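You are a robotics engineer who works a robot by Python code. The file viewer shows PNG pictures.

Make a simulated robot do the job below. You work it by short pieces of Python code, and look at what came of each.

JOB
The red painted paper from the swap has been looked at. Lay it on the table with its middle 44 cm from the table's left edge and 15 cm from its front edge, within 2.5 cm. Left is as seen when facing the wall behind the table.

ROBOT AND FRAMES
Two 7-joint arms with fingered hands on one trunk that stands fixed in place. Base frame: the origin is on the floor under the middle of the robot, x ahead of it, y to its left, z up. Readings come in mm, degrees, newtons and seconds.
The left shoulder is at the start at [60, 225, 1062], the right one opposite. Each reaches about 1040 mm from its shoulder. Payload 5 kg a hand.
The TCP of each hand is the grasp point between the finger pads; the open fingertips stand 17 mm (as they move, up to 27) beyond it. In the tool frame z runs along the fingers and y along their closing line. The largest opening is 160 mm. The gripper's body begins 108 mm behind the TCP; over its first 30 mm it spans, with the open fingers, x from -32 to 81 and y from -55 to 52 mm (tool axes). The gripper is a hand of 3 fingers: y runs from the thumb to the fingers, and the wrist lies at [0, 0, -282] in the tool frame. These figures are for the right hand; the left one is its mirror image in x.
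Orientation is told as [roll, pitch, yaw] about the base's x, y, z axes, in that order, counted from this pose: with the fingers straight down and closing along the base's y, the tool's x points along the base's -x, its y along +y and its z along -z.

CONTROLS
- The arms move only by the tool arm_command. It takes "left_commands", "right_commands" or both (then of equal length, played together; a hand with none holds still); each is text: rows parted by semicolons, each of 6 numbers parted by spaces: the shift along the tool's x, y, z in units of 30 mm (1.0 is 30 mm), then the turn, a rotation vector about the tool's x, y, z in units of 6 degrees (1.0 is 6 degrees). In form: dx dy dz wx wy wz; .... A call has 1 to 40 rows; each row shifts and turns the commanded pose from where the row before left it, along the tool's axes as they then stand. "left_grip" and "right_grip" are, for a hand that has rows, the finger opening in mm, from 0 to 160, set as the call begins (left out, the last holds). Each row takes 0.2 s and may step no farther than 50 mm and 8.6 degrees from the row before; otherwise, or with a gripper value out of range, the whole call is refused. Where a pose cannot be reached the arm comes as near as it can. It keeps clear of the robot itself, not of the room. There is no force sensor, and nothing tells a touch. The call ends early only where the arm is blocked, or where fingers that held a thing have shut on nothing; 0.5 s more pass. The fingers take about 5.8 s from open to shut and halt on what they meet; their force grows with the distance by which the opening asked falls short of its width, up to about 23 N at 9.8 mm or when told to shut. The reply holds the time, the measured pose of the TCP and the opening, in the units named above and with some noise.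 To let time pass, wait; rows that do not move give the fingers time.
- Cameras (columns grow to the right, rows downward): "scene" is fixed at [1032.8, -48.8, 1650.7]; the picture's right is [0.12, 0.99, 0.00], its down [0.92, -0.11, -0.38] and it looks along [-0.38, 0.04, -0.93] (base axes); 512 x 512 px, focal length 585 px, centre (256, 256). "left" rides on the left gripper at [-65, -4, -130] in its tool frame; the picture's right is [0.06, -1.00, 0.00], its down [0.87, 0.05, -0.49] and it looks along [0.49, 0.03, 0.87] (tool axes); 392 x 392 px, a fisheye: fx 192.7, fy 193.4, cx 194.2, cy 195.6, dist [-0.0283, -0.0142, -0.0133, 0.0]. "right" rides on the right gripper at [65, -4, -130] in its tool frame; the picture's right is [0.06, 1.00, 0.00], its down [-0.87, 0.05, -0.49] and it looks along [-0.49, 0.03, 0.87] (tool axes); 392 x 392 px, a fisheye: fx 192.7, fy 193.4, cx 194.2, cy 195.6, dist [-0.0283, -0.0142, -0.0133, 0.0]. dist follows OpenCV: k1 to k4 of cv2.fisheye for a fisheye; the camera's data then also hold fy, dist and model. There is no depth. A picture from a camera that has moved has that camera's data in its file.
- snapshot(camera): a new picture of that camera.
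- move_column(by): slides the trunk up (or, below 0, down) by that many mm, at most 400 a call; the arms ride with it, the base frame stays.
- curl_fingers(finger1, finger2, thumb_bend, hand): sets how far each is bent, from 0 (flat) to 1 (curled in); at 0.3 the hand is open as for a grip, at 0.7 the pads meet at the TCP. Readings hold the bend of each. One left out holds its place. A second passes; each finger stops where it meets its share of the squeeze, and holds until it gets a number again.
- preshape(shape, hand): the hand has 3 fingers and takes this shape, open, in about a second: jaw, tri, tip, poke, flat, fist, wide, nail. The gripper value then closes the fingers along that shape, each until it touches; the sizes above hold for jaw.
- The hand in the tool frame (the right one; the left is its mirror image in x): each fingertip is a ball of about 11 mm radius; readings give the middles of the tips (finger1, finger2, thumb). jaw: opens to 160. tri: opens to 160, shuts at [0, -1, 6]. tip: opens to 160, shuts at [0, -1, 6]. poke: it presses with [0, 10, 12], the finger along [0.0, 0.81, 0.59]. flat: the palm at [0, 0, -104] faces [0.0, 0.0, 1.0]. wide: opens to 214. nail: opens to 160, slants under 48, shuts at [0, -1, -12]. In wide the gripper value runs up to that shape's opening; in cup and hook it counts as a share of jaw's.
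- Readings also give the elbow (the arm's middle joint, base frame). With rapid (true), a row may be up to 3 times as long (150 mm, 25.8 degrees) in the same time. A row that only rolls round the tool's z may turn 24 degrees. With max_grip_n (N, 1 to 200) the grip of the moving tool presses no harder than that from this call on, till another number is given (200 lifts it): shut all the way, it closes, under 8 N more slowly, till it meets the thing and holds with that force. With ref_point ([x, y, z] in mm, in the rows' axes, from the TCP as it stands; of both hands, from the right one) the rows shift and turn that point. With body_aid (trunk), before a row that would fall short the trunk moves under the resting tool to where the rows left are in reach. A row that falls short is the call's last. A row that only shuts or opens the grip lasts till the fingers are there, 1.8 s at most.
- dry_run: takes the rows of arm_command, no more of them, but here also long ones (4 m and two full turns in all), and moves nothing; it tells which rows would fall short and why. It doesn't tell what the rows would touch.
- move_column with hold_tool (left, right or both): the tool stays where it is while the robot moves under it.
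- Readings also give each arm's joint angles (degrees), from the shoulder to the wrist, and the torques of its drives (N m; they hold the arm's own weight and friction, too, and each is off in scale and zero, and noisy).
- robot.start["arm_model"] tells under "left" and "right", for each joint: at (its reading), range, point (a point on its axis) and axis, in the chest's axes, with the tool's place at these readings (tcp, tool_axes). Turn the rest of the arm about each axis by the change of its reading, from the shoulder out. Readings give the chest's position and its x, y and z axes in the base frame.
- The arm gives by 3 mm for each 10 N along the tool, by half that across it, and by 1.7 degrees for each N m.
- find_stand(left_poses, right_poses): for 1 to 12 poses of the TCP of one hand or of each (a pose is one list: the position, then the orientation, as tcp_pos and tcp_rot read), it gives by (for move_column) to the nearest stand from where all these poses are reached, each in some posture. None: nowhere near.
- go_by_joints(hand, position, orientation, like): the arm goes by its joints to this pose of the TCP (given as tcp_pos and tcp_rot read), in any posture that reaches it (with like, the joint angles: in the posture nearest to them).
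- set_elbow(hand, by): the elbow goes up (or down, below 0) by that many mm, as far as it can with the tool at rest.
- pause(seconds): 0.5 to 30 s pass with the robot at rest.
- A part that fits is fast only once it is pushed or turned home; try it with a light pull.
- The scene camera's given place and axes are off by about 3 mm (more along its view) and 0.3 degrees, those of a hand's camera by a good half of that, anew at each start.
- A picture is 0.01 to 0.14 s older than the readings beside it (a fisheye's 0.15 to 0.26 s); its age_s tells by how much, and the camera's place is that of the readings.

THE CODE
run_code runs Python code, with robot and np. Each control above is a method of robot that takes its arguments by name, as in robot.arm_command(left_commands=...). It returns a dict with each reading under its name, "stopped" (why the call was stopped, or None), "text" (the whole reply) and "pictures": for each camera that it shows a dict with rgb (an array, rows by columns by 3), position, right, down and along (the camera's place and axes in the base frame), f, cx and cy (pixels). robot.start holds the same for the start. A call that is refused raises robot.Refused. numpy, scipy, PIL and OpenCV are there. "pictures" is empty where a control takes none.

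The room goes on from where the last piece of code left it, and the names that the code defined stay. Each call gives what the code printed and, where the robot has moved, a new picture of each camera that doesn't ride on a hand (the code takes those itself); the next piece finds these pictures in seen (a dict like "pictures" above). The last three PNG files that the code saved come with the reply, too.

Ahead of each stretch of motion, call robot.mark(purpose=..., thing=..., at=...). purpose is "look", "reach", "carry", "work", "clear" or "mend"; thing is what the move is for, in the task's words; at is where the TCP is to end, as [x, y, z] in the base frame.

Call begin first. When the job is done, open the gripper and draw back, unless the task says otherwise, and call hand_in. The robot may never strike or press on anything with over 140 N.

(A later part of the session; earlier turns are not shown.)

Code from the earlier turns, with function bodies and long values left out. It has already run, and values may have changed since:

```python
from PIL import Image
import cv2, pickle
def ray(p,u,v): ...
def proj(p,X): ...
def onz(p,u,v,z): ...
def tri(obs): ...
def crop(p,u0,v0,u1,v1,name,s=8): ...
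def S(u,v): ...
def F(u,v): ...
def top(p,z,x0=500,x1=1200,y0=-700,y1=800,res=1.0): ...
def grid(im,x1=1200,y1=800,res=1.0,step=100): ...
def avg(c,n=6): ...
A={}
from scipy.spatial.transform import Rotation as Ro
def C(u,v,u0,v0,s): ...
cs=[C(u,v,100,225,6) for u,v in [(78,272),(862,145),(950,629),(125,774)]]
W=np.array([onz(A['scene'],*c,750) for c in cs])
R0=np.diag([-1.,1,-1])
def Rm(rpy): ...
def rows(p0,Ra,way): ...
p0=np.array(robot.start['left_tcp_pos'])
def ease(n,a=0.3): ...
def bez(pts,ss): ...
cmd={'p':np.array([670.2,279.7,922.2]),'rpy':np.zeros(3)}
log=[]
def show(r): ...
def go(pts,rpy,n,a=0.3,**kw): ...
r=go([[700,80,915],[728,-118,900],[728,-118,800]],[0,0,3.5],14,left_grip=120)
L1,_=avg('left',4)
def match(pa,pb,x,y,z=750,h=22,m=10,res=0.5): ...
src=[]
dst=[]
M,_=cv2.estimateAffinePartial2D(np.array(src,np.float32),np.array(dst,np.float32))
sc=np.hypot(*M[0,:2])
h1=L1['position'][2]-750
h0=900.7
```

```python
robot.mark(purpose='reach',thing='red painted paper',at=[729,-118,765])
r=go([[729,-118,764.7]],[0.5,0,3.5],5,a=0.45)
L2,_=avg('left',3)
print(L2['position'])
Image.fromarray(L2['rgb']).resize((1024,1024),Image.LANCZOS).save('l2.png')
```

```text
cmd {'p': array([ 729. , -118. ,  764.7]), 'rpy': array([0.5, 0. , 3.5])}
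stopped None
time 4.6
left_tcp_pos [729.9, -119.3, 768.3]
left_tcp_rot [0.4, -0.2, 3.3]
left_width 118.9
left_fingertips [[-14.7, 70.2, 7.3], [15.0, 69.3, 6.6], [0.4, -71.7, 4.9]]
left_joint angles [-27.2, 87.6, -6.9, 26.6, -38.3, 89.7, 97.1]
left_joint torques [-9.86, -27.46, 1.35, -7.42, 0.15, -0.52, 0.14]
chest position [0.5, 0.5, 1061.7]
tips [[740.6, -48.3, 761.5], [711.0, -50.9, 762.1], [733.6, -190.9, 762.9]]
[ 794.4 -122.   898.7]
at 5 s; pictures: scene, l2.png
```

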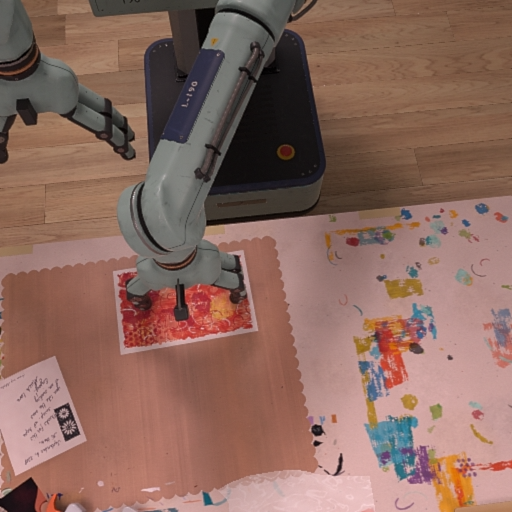

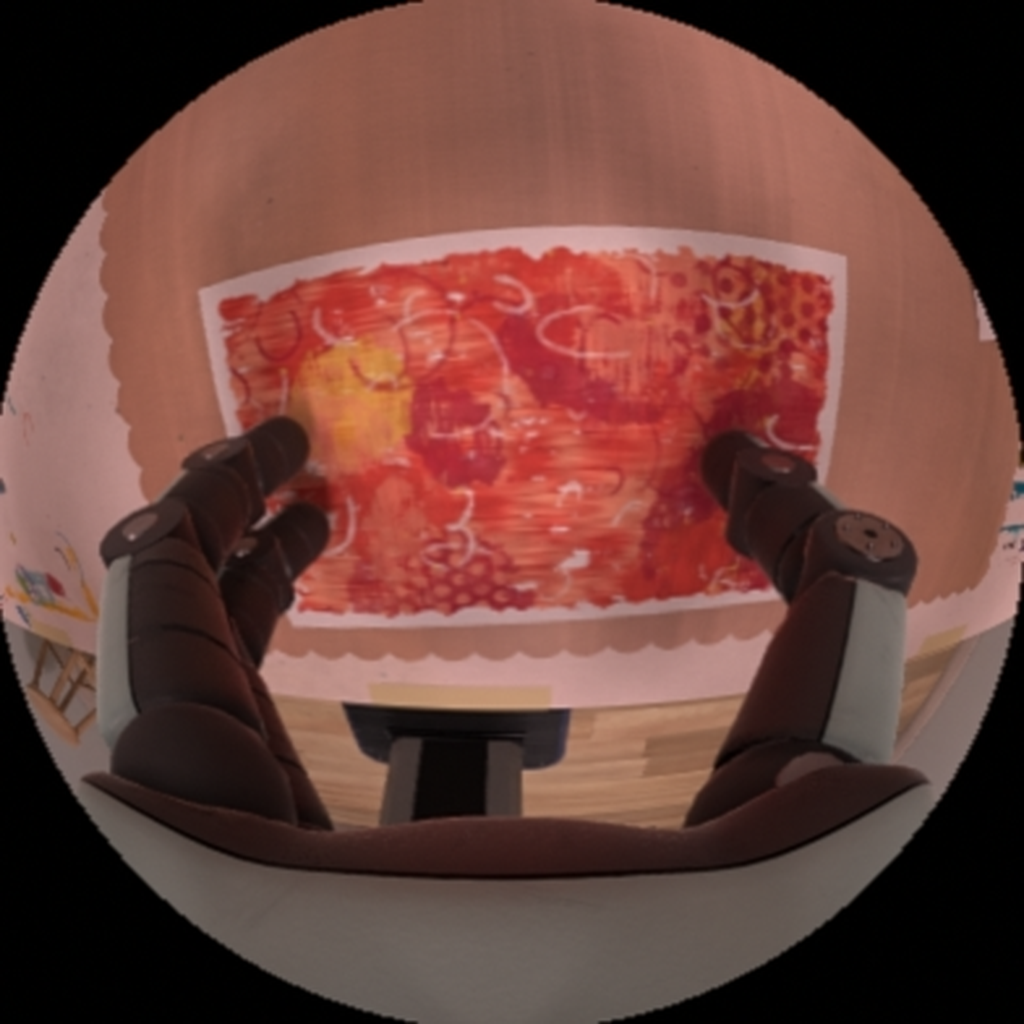

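```python
pA=cmd['p'].copy(); pB=pA+np.array([21.8,293.3,0])
robot.mark(purpose='carry',thing='red painted paper',at=[float(pB[0]),float(pB[1]),768])
r=go([pA+(pB-pA)*0.2],[0.5,0,2.8],5,a=0.4)
L3,_=avg('left',3)
Image.fromarray(L3['rgb']).resize((1024,1024),Image.LANCZOS).save('l3.png')
```

```text
cmd {'p': array([733.36, -59.34, 764.7 ]), 'rpy': array([0.5, 0. , 2.8])}
stopped None
time 6.2
left_tcp_pos [732.2, -60.9, 767.1]
left_tcp_rot [0.5, -0.3, 2.9]
left_width 120.2
left_fingertips [[-14.7, 70.7, 5.8], [15.0, 70.0, 6.2], [0.3, -72.7, 5.0]]
left_joint angles [-23.8, 78.6, -6.4, 43.1, -36.3, 78.8, 99.1]
left_joint torques [-9.47, -27.08, 1.8, -7.41, -0.37, -0.37, 0.15]
chest position [0.5, 0.3, 1061.6]
tips [[743.3, 10.5, 762.0], [713.7, 8.3, 761.4], [735.6, -133.5, 761.5]]
at 6 s; pictures: scene, l3.png
```

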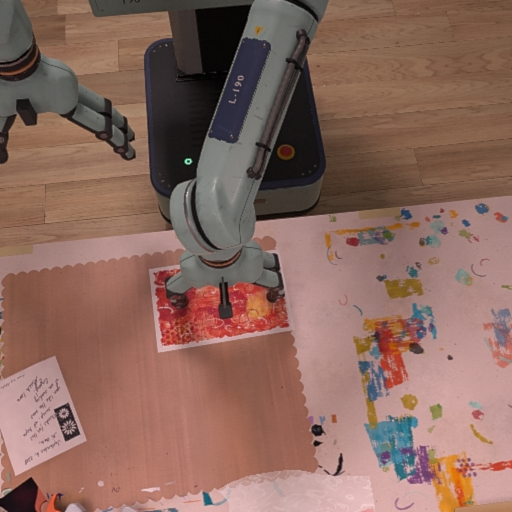

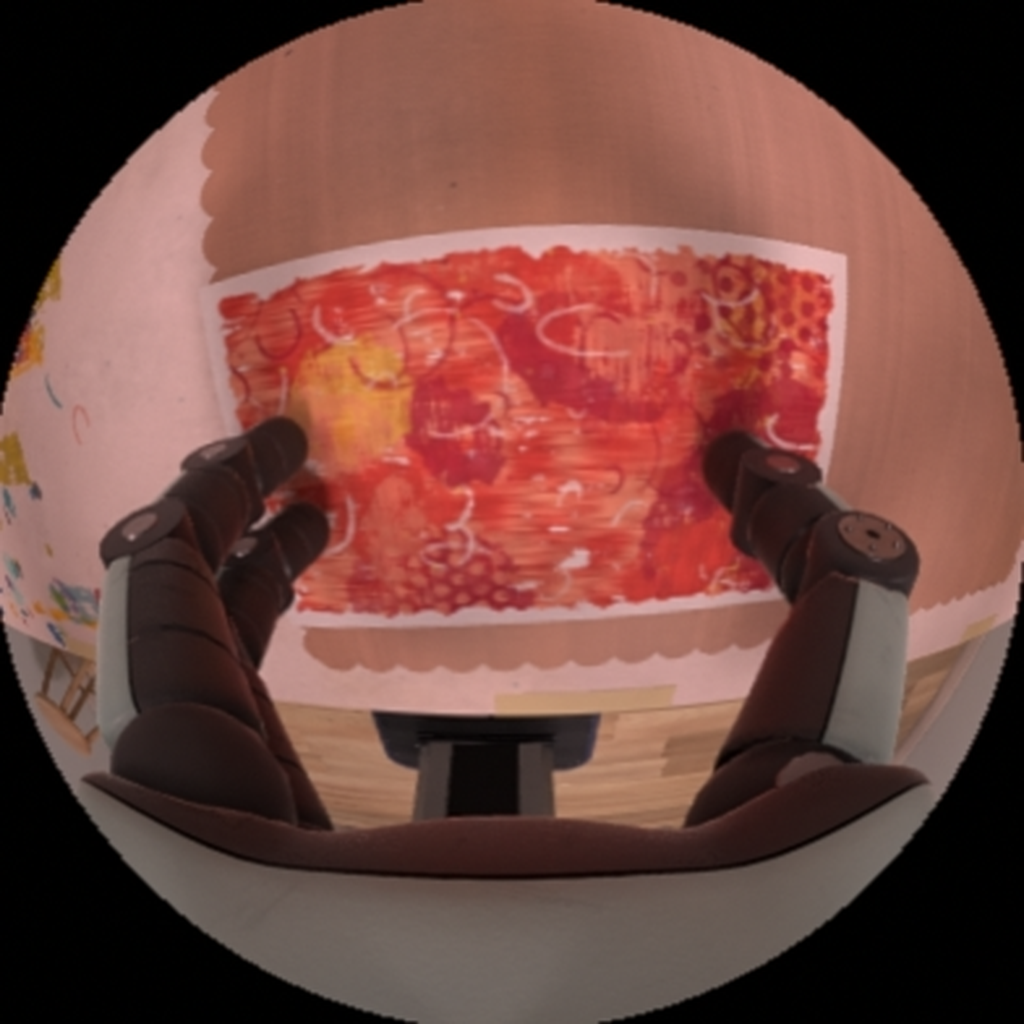

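```python
r=go([pB+[0.7,0.7,0]],[0.5,0,0],13,a=0.25)
L4,_=avg('left',3)
Image.fromarray(L4['rgb']).resize((1024,1024),Image.LANCZOS).save('l4.png')
Image.fromarray(grid(top(L4,750.5,550,950,-100,700,0.6),950,700,0.6,50)).save('t4.png')
```

```text
cmd {'p': array([751.5, 176. , 764.7]), 'rpy': array([0.5, 0. , 0. ])}
stopped None
time 9.3
left_tcp_pos [749.9, 174.8, 768.0]
left_tcp_rot [0.5, -0.1, 0.2]
left_width 120.1
left_fingertips [[-15.5, 70.1, 6.2], [15.0, 70.0, 6.2], [0.3, -72.7, 5.0]]
left_joint angles [-5.4, 64.5, -3.6, 60.2, -39.3, 68.6, 86.4]
left_joint torques [-9.43, -26.0, 3.47, -6.53, -0.31, -0.48, 0.2]
chest position [0.6, 0.4, 1061.8]
tips [[765.2, 245.0, 762.4], [734.7, 244.8, 762.4], [749.9, 102.1, 762.4]]
at 9 s; pictures: scene, l4.png, t4.png
```

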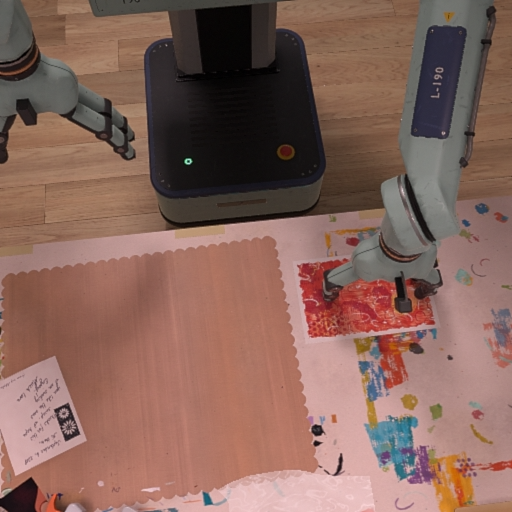

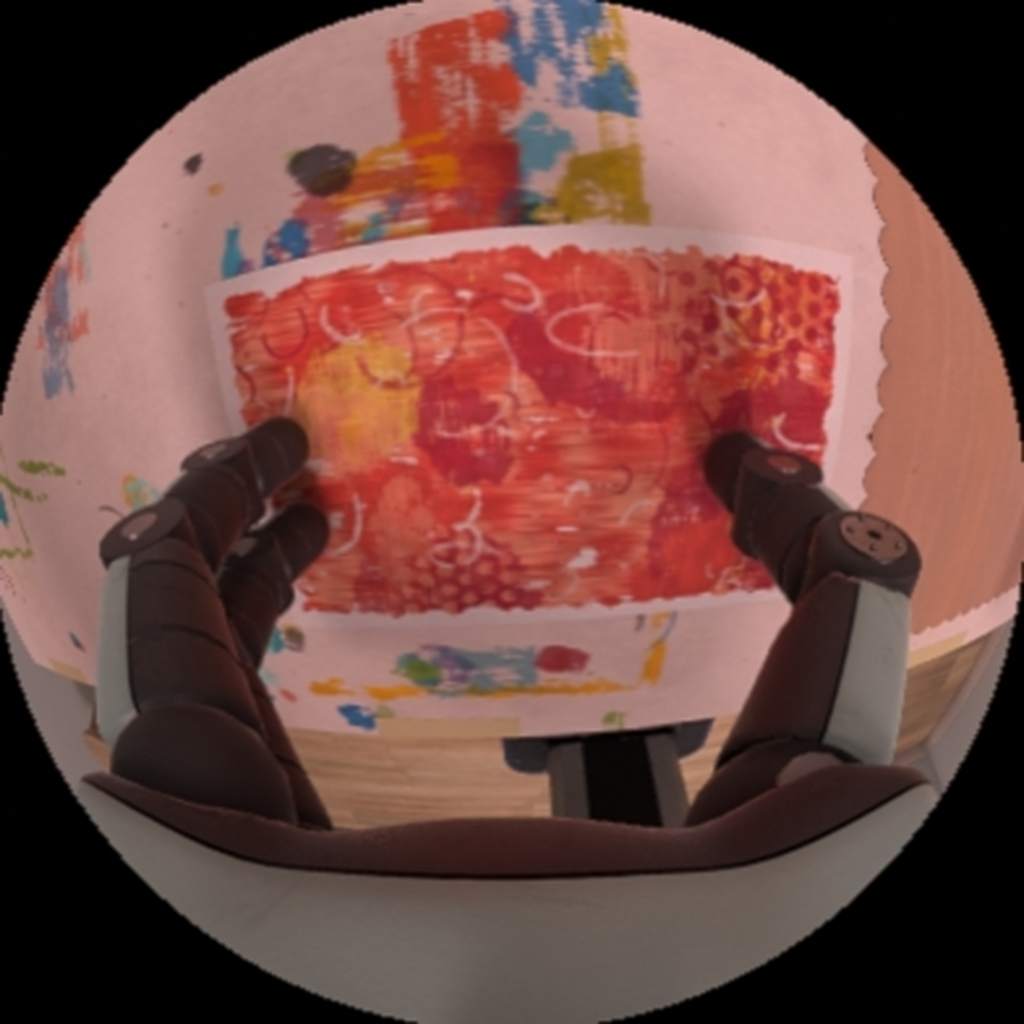

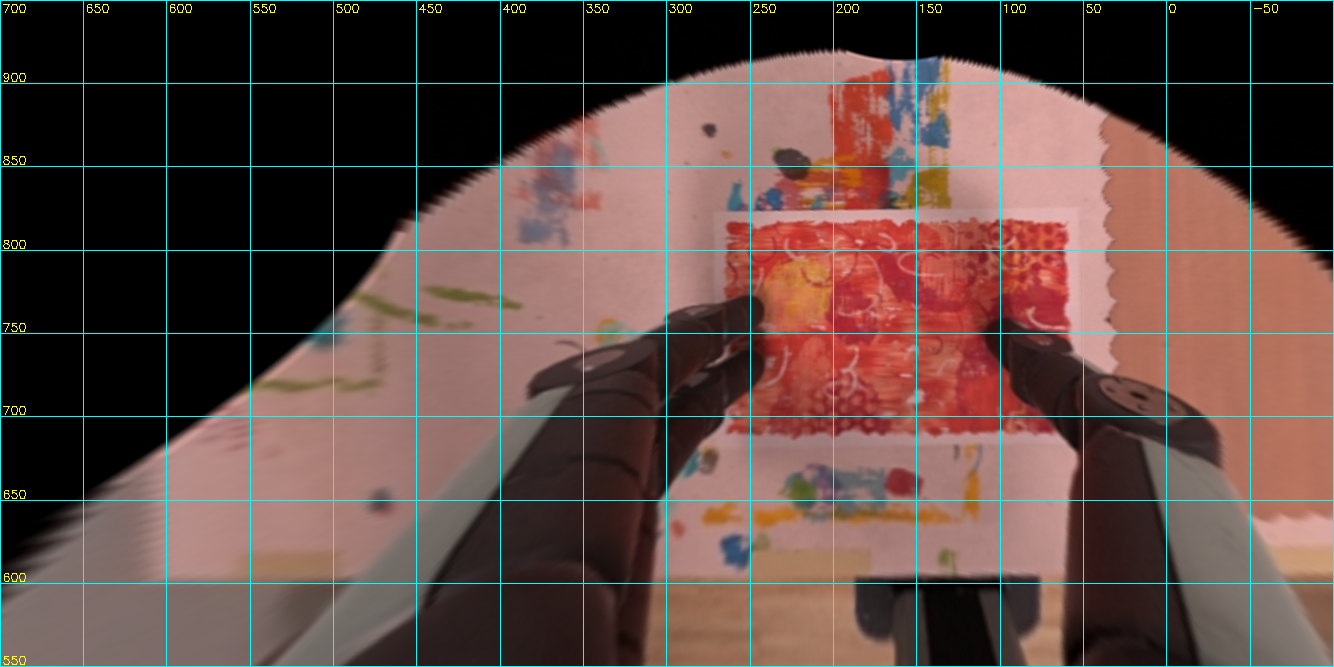

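```python
robot.mark(purpose='clear',thing='red painted paper',at=[690,260,915])
r=go([cmd['p']+[0,0,25]],[0.5,0,0],3,a=0.4)
r=go([cmd['p']+[0,0,70],[690,260,915]],[0,0,0],8,a=0.3,left_grip=160)
L5,_=avg('left',4);S5,_=avg('scene',4)
Image.fromarray(grid(top(L5,750.5,550,950,-100,700,0.6),950,700,0.6,50)).save('t5.png')
Image.fromarray(grid(top(S5,750.5,550,1100,-450,450,0.7),1100,450,0.7,50)).save('s5.png')
d=np.abs(S5['rgb'].astype(int)-A['scene']['rgb']).max(2)
Image.fromarray(np.clip(d*4,0,255).astype(np.uint8)).resize((1024,1024)).save('d.png')
```

```text
cmd {'p': array([751.5, 176. , 789.7]), 'rpy': array([0.5, 0. , 0. ])}
stopped None
time 10.2
left_tcp_pos [750.6, 176.1, 789.3]
left_tcp_rot [0.4, -0.1, 0.2]
left_width 120.2
left_fingertips [[-15.1, 71.2, 6.2], [14.6, 70.7, 6.2], [-0.1, -72.2, 5.0]]
left_joint angles [-6.0, 62.5, -3.8, 60.5, -39.3, 70.6, 85.3]
left_joint torques [-12.17, -28.6, 3.24, -7.86, -0.02, -0.36, 0.22]
chest position [0.9, 0.4, 1061.7]
tips [[765.5, 247.4, 783.6], [735.8, 246.8, 783.6], [751.0, 103.9, 783.8]]
cmd {'p': array([690., 260., 915.]), 'rpy': array([0., 0., 0.])}
stopped None
time 12.3
left_tcp_pos [688.9, 260.9, 915.1]
left_tcp_rot [-0.2, 0.2, 0.2]
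left_width 158.9
left_fingertips [[-14.7, 91.0, 5.5], [15.4, 90.8, 5.4], [-0.5, -92.5, 4.6]]
left_joint angles [-4.5, 42.3, -5.7, 75.9, -39.1, 74.7, 78.1]
left_joint torques [-10.7, -24.11, 4.69, -9.17, -0.12, -0.19, 0.12]
chest position [0.9, 0.5, 1061.7]
tips [[703.3, 351.9, 909.2], [673.2, 351.6, 909.4], [689.7, 168.4, 910.8]]
at 12 s; pictures: scene, t5.png, s5.png, d.png
```

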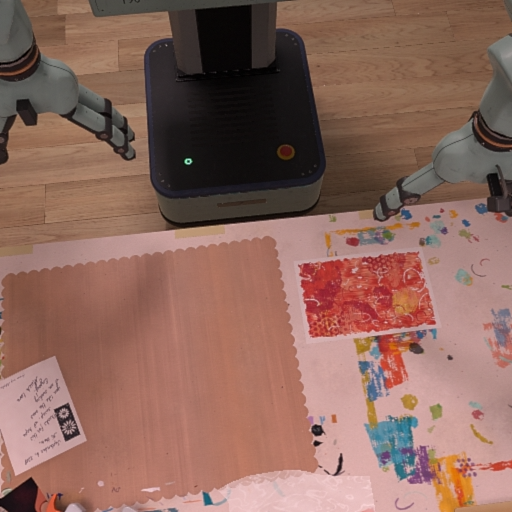

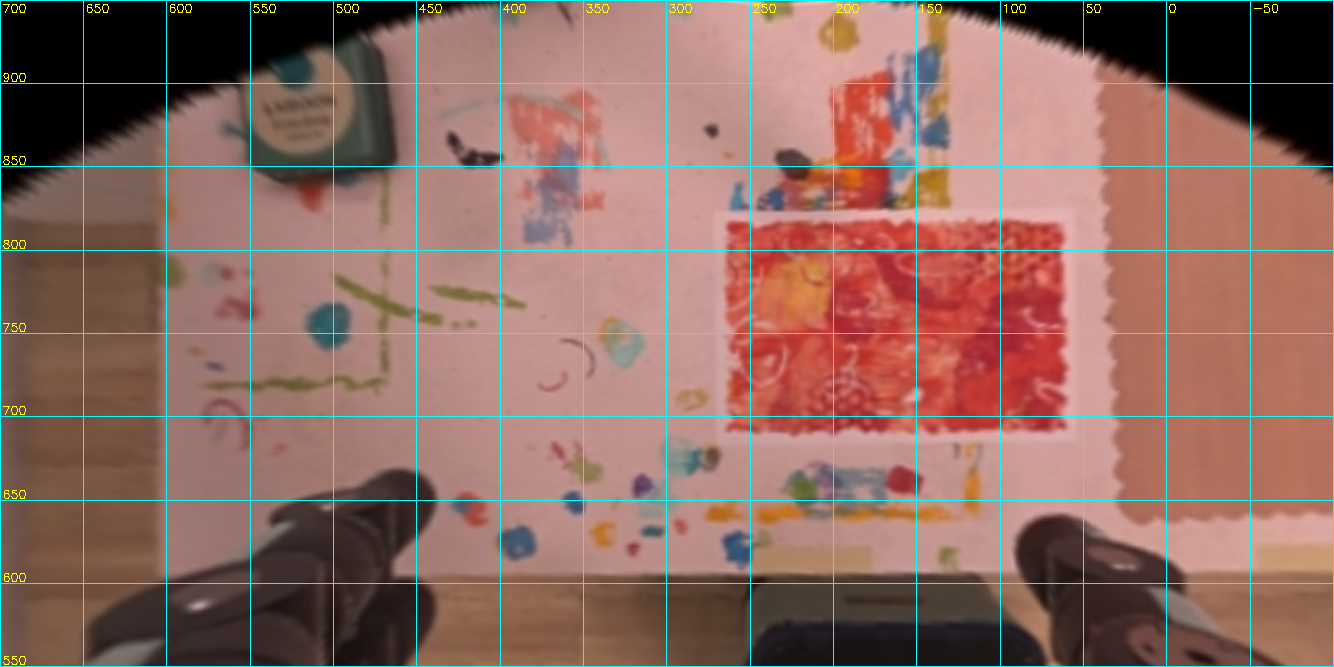

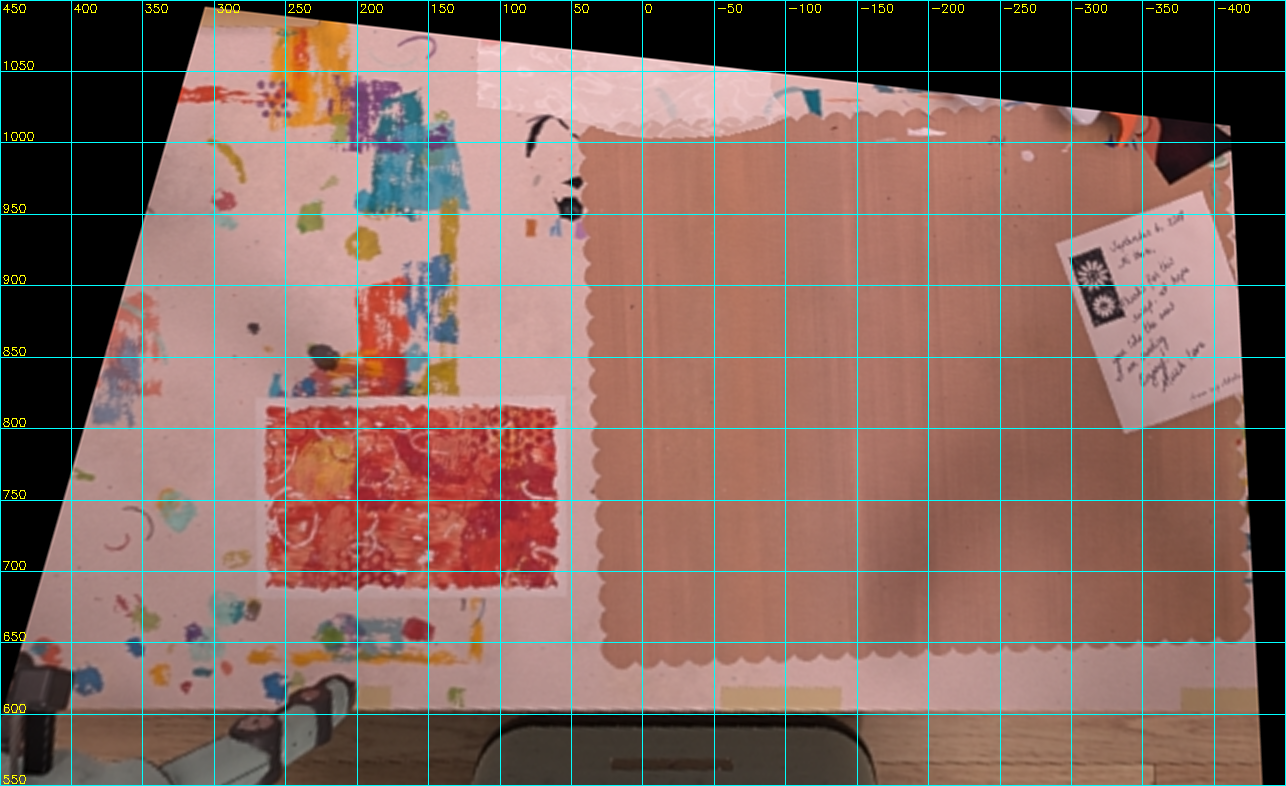

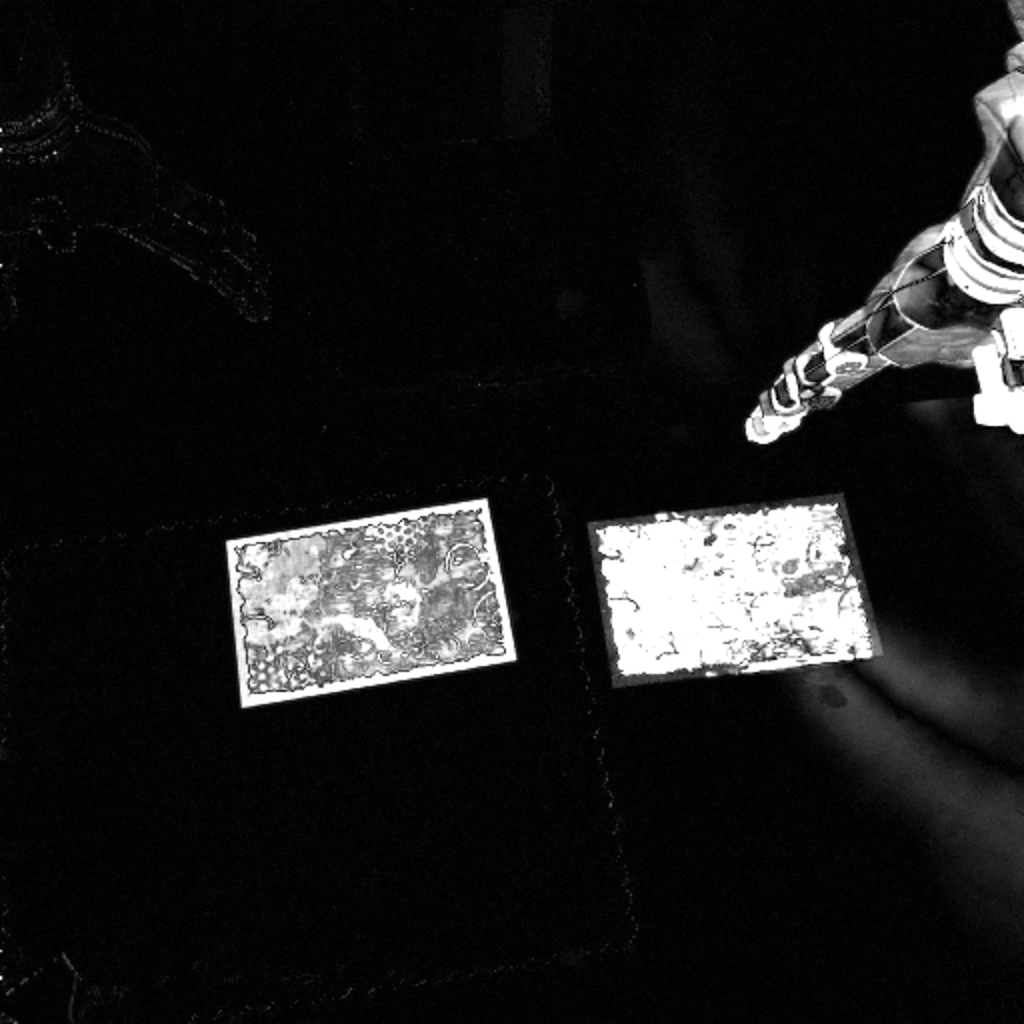

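Request:
hand_in()

```text
Handed in.
```

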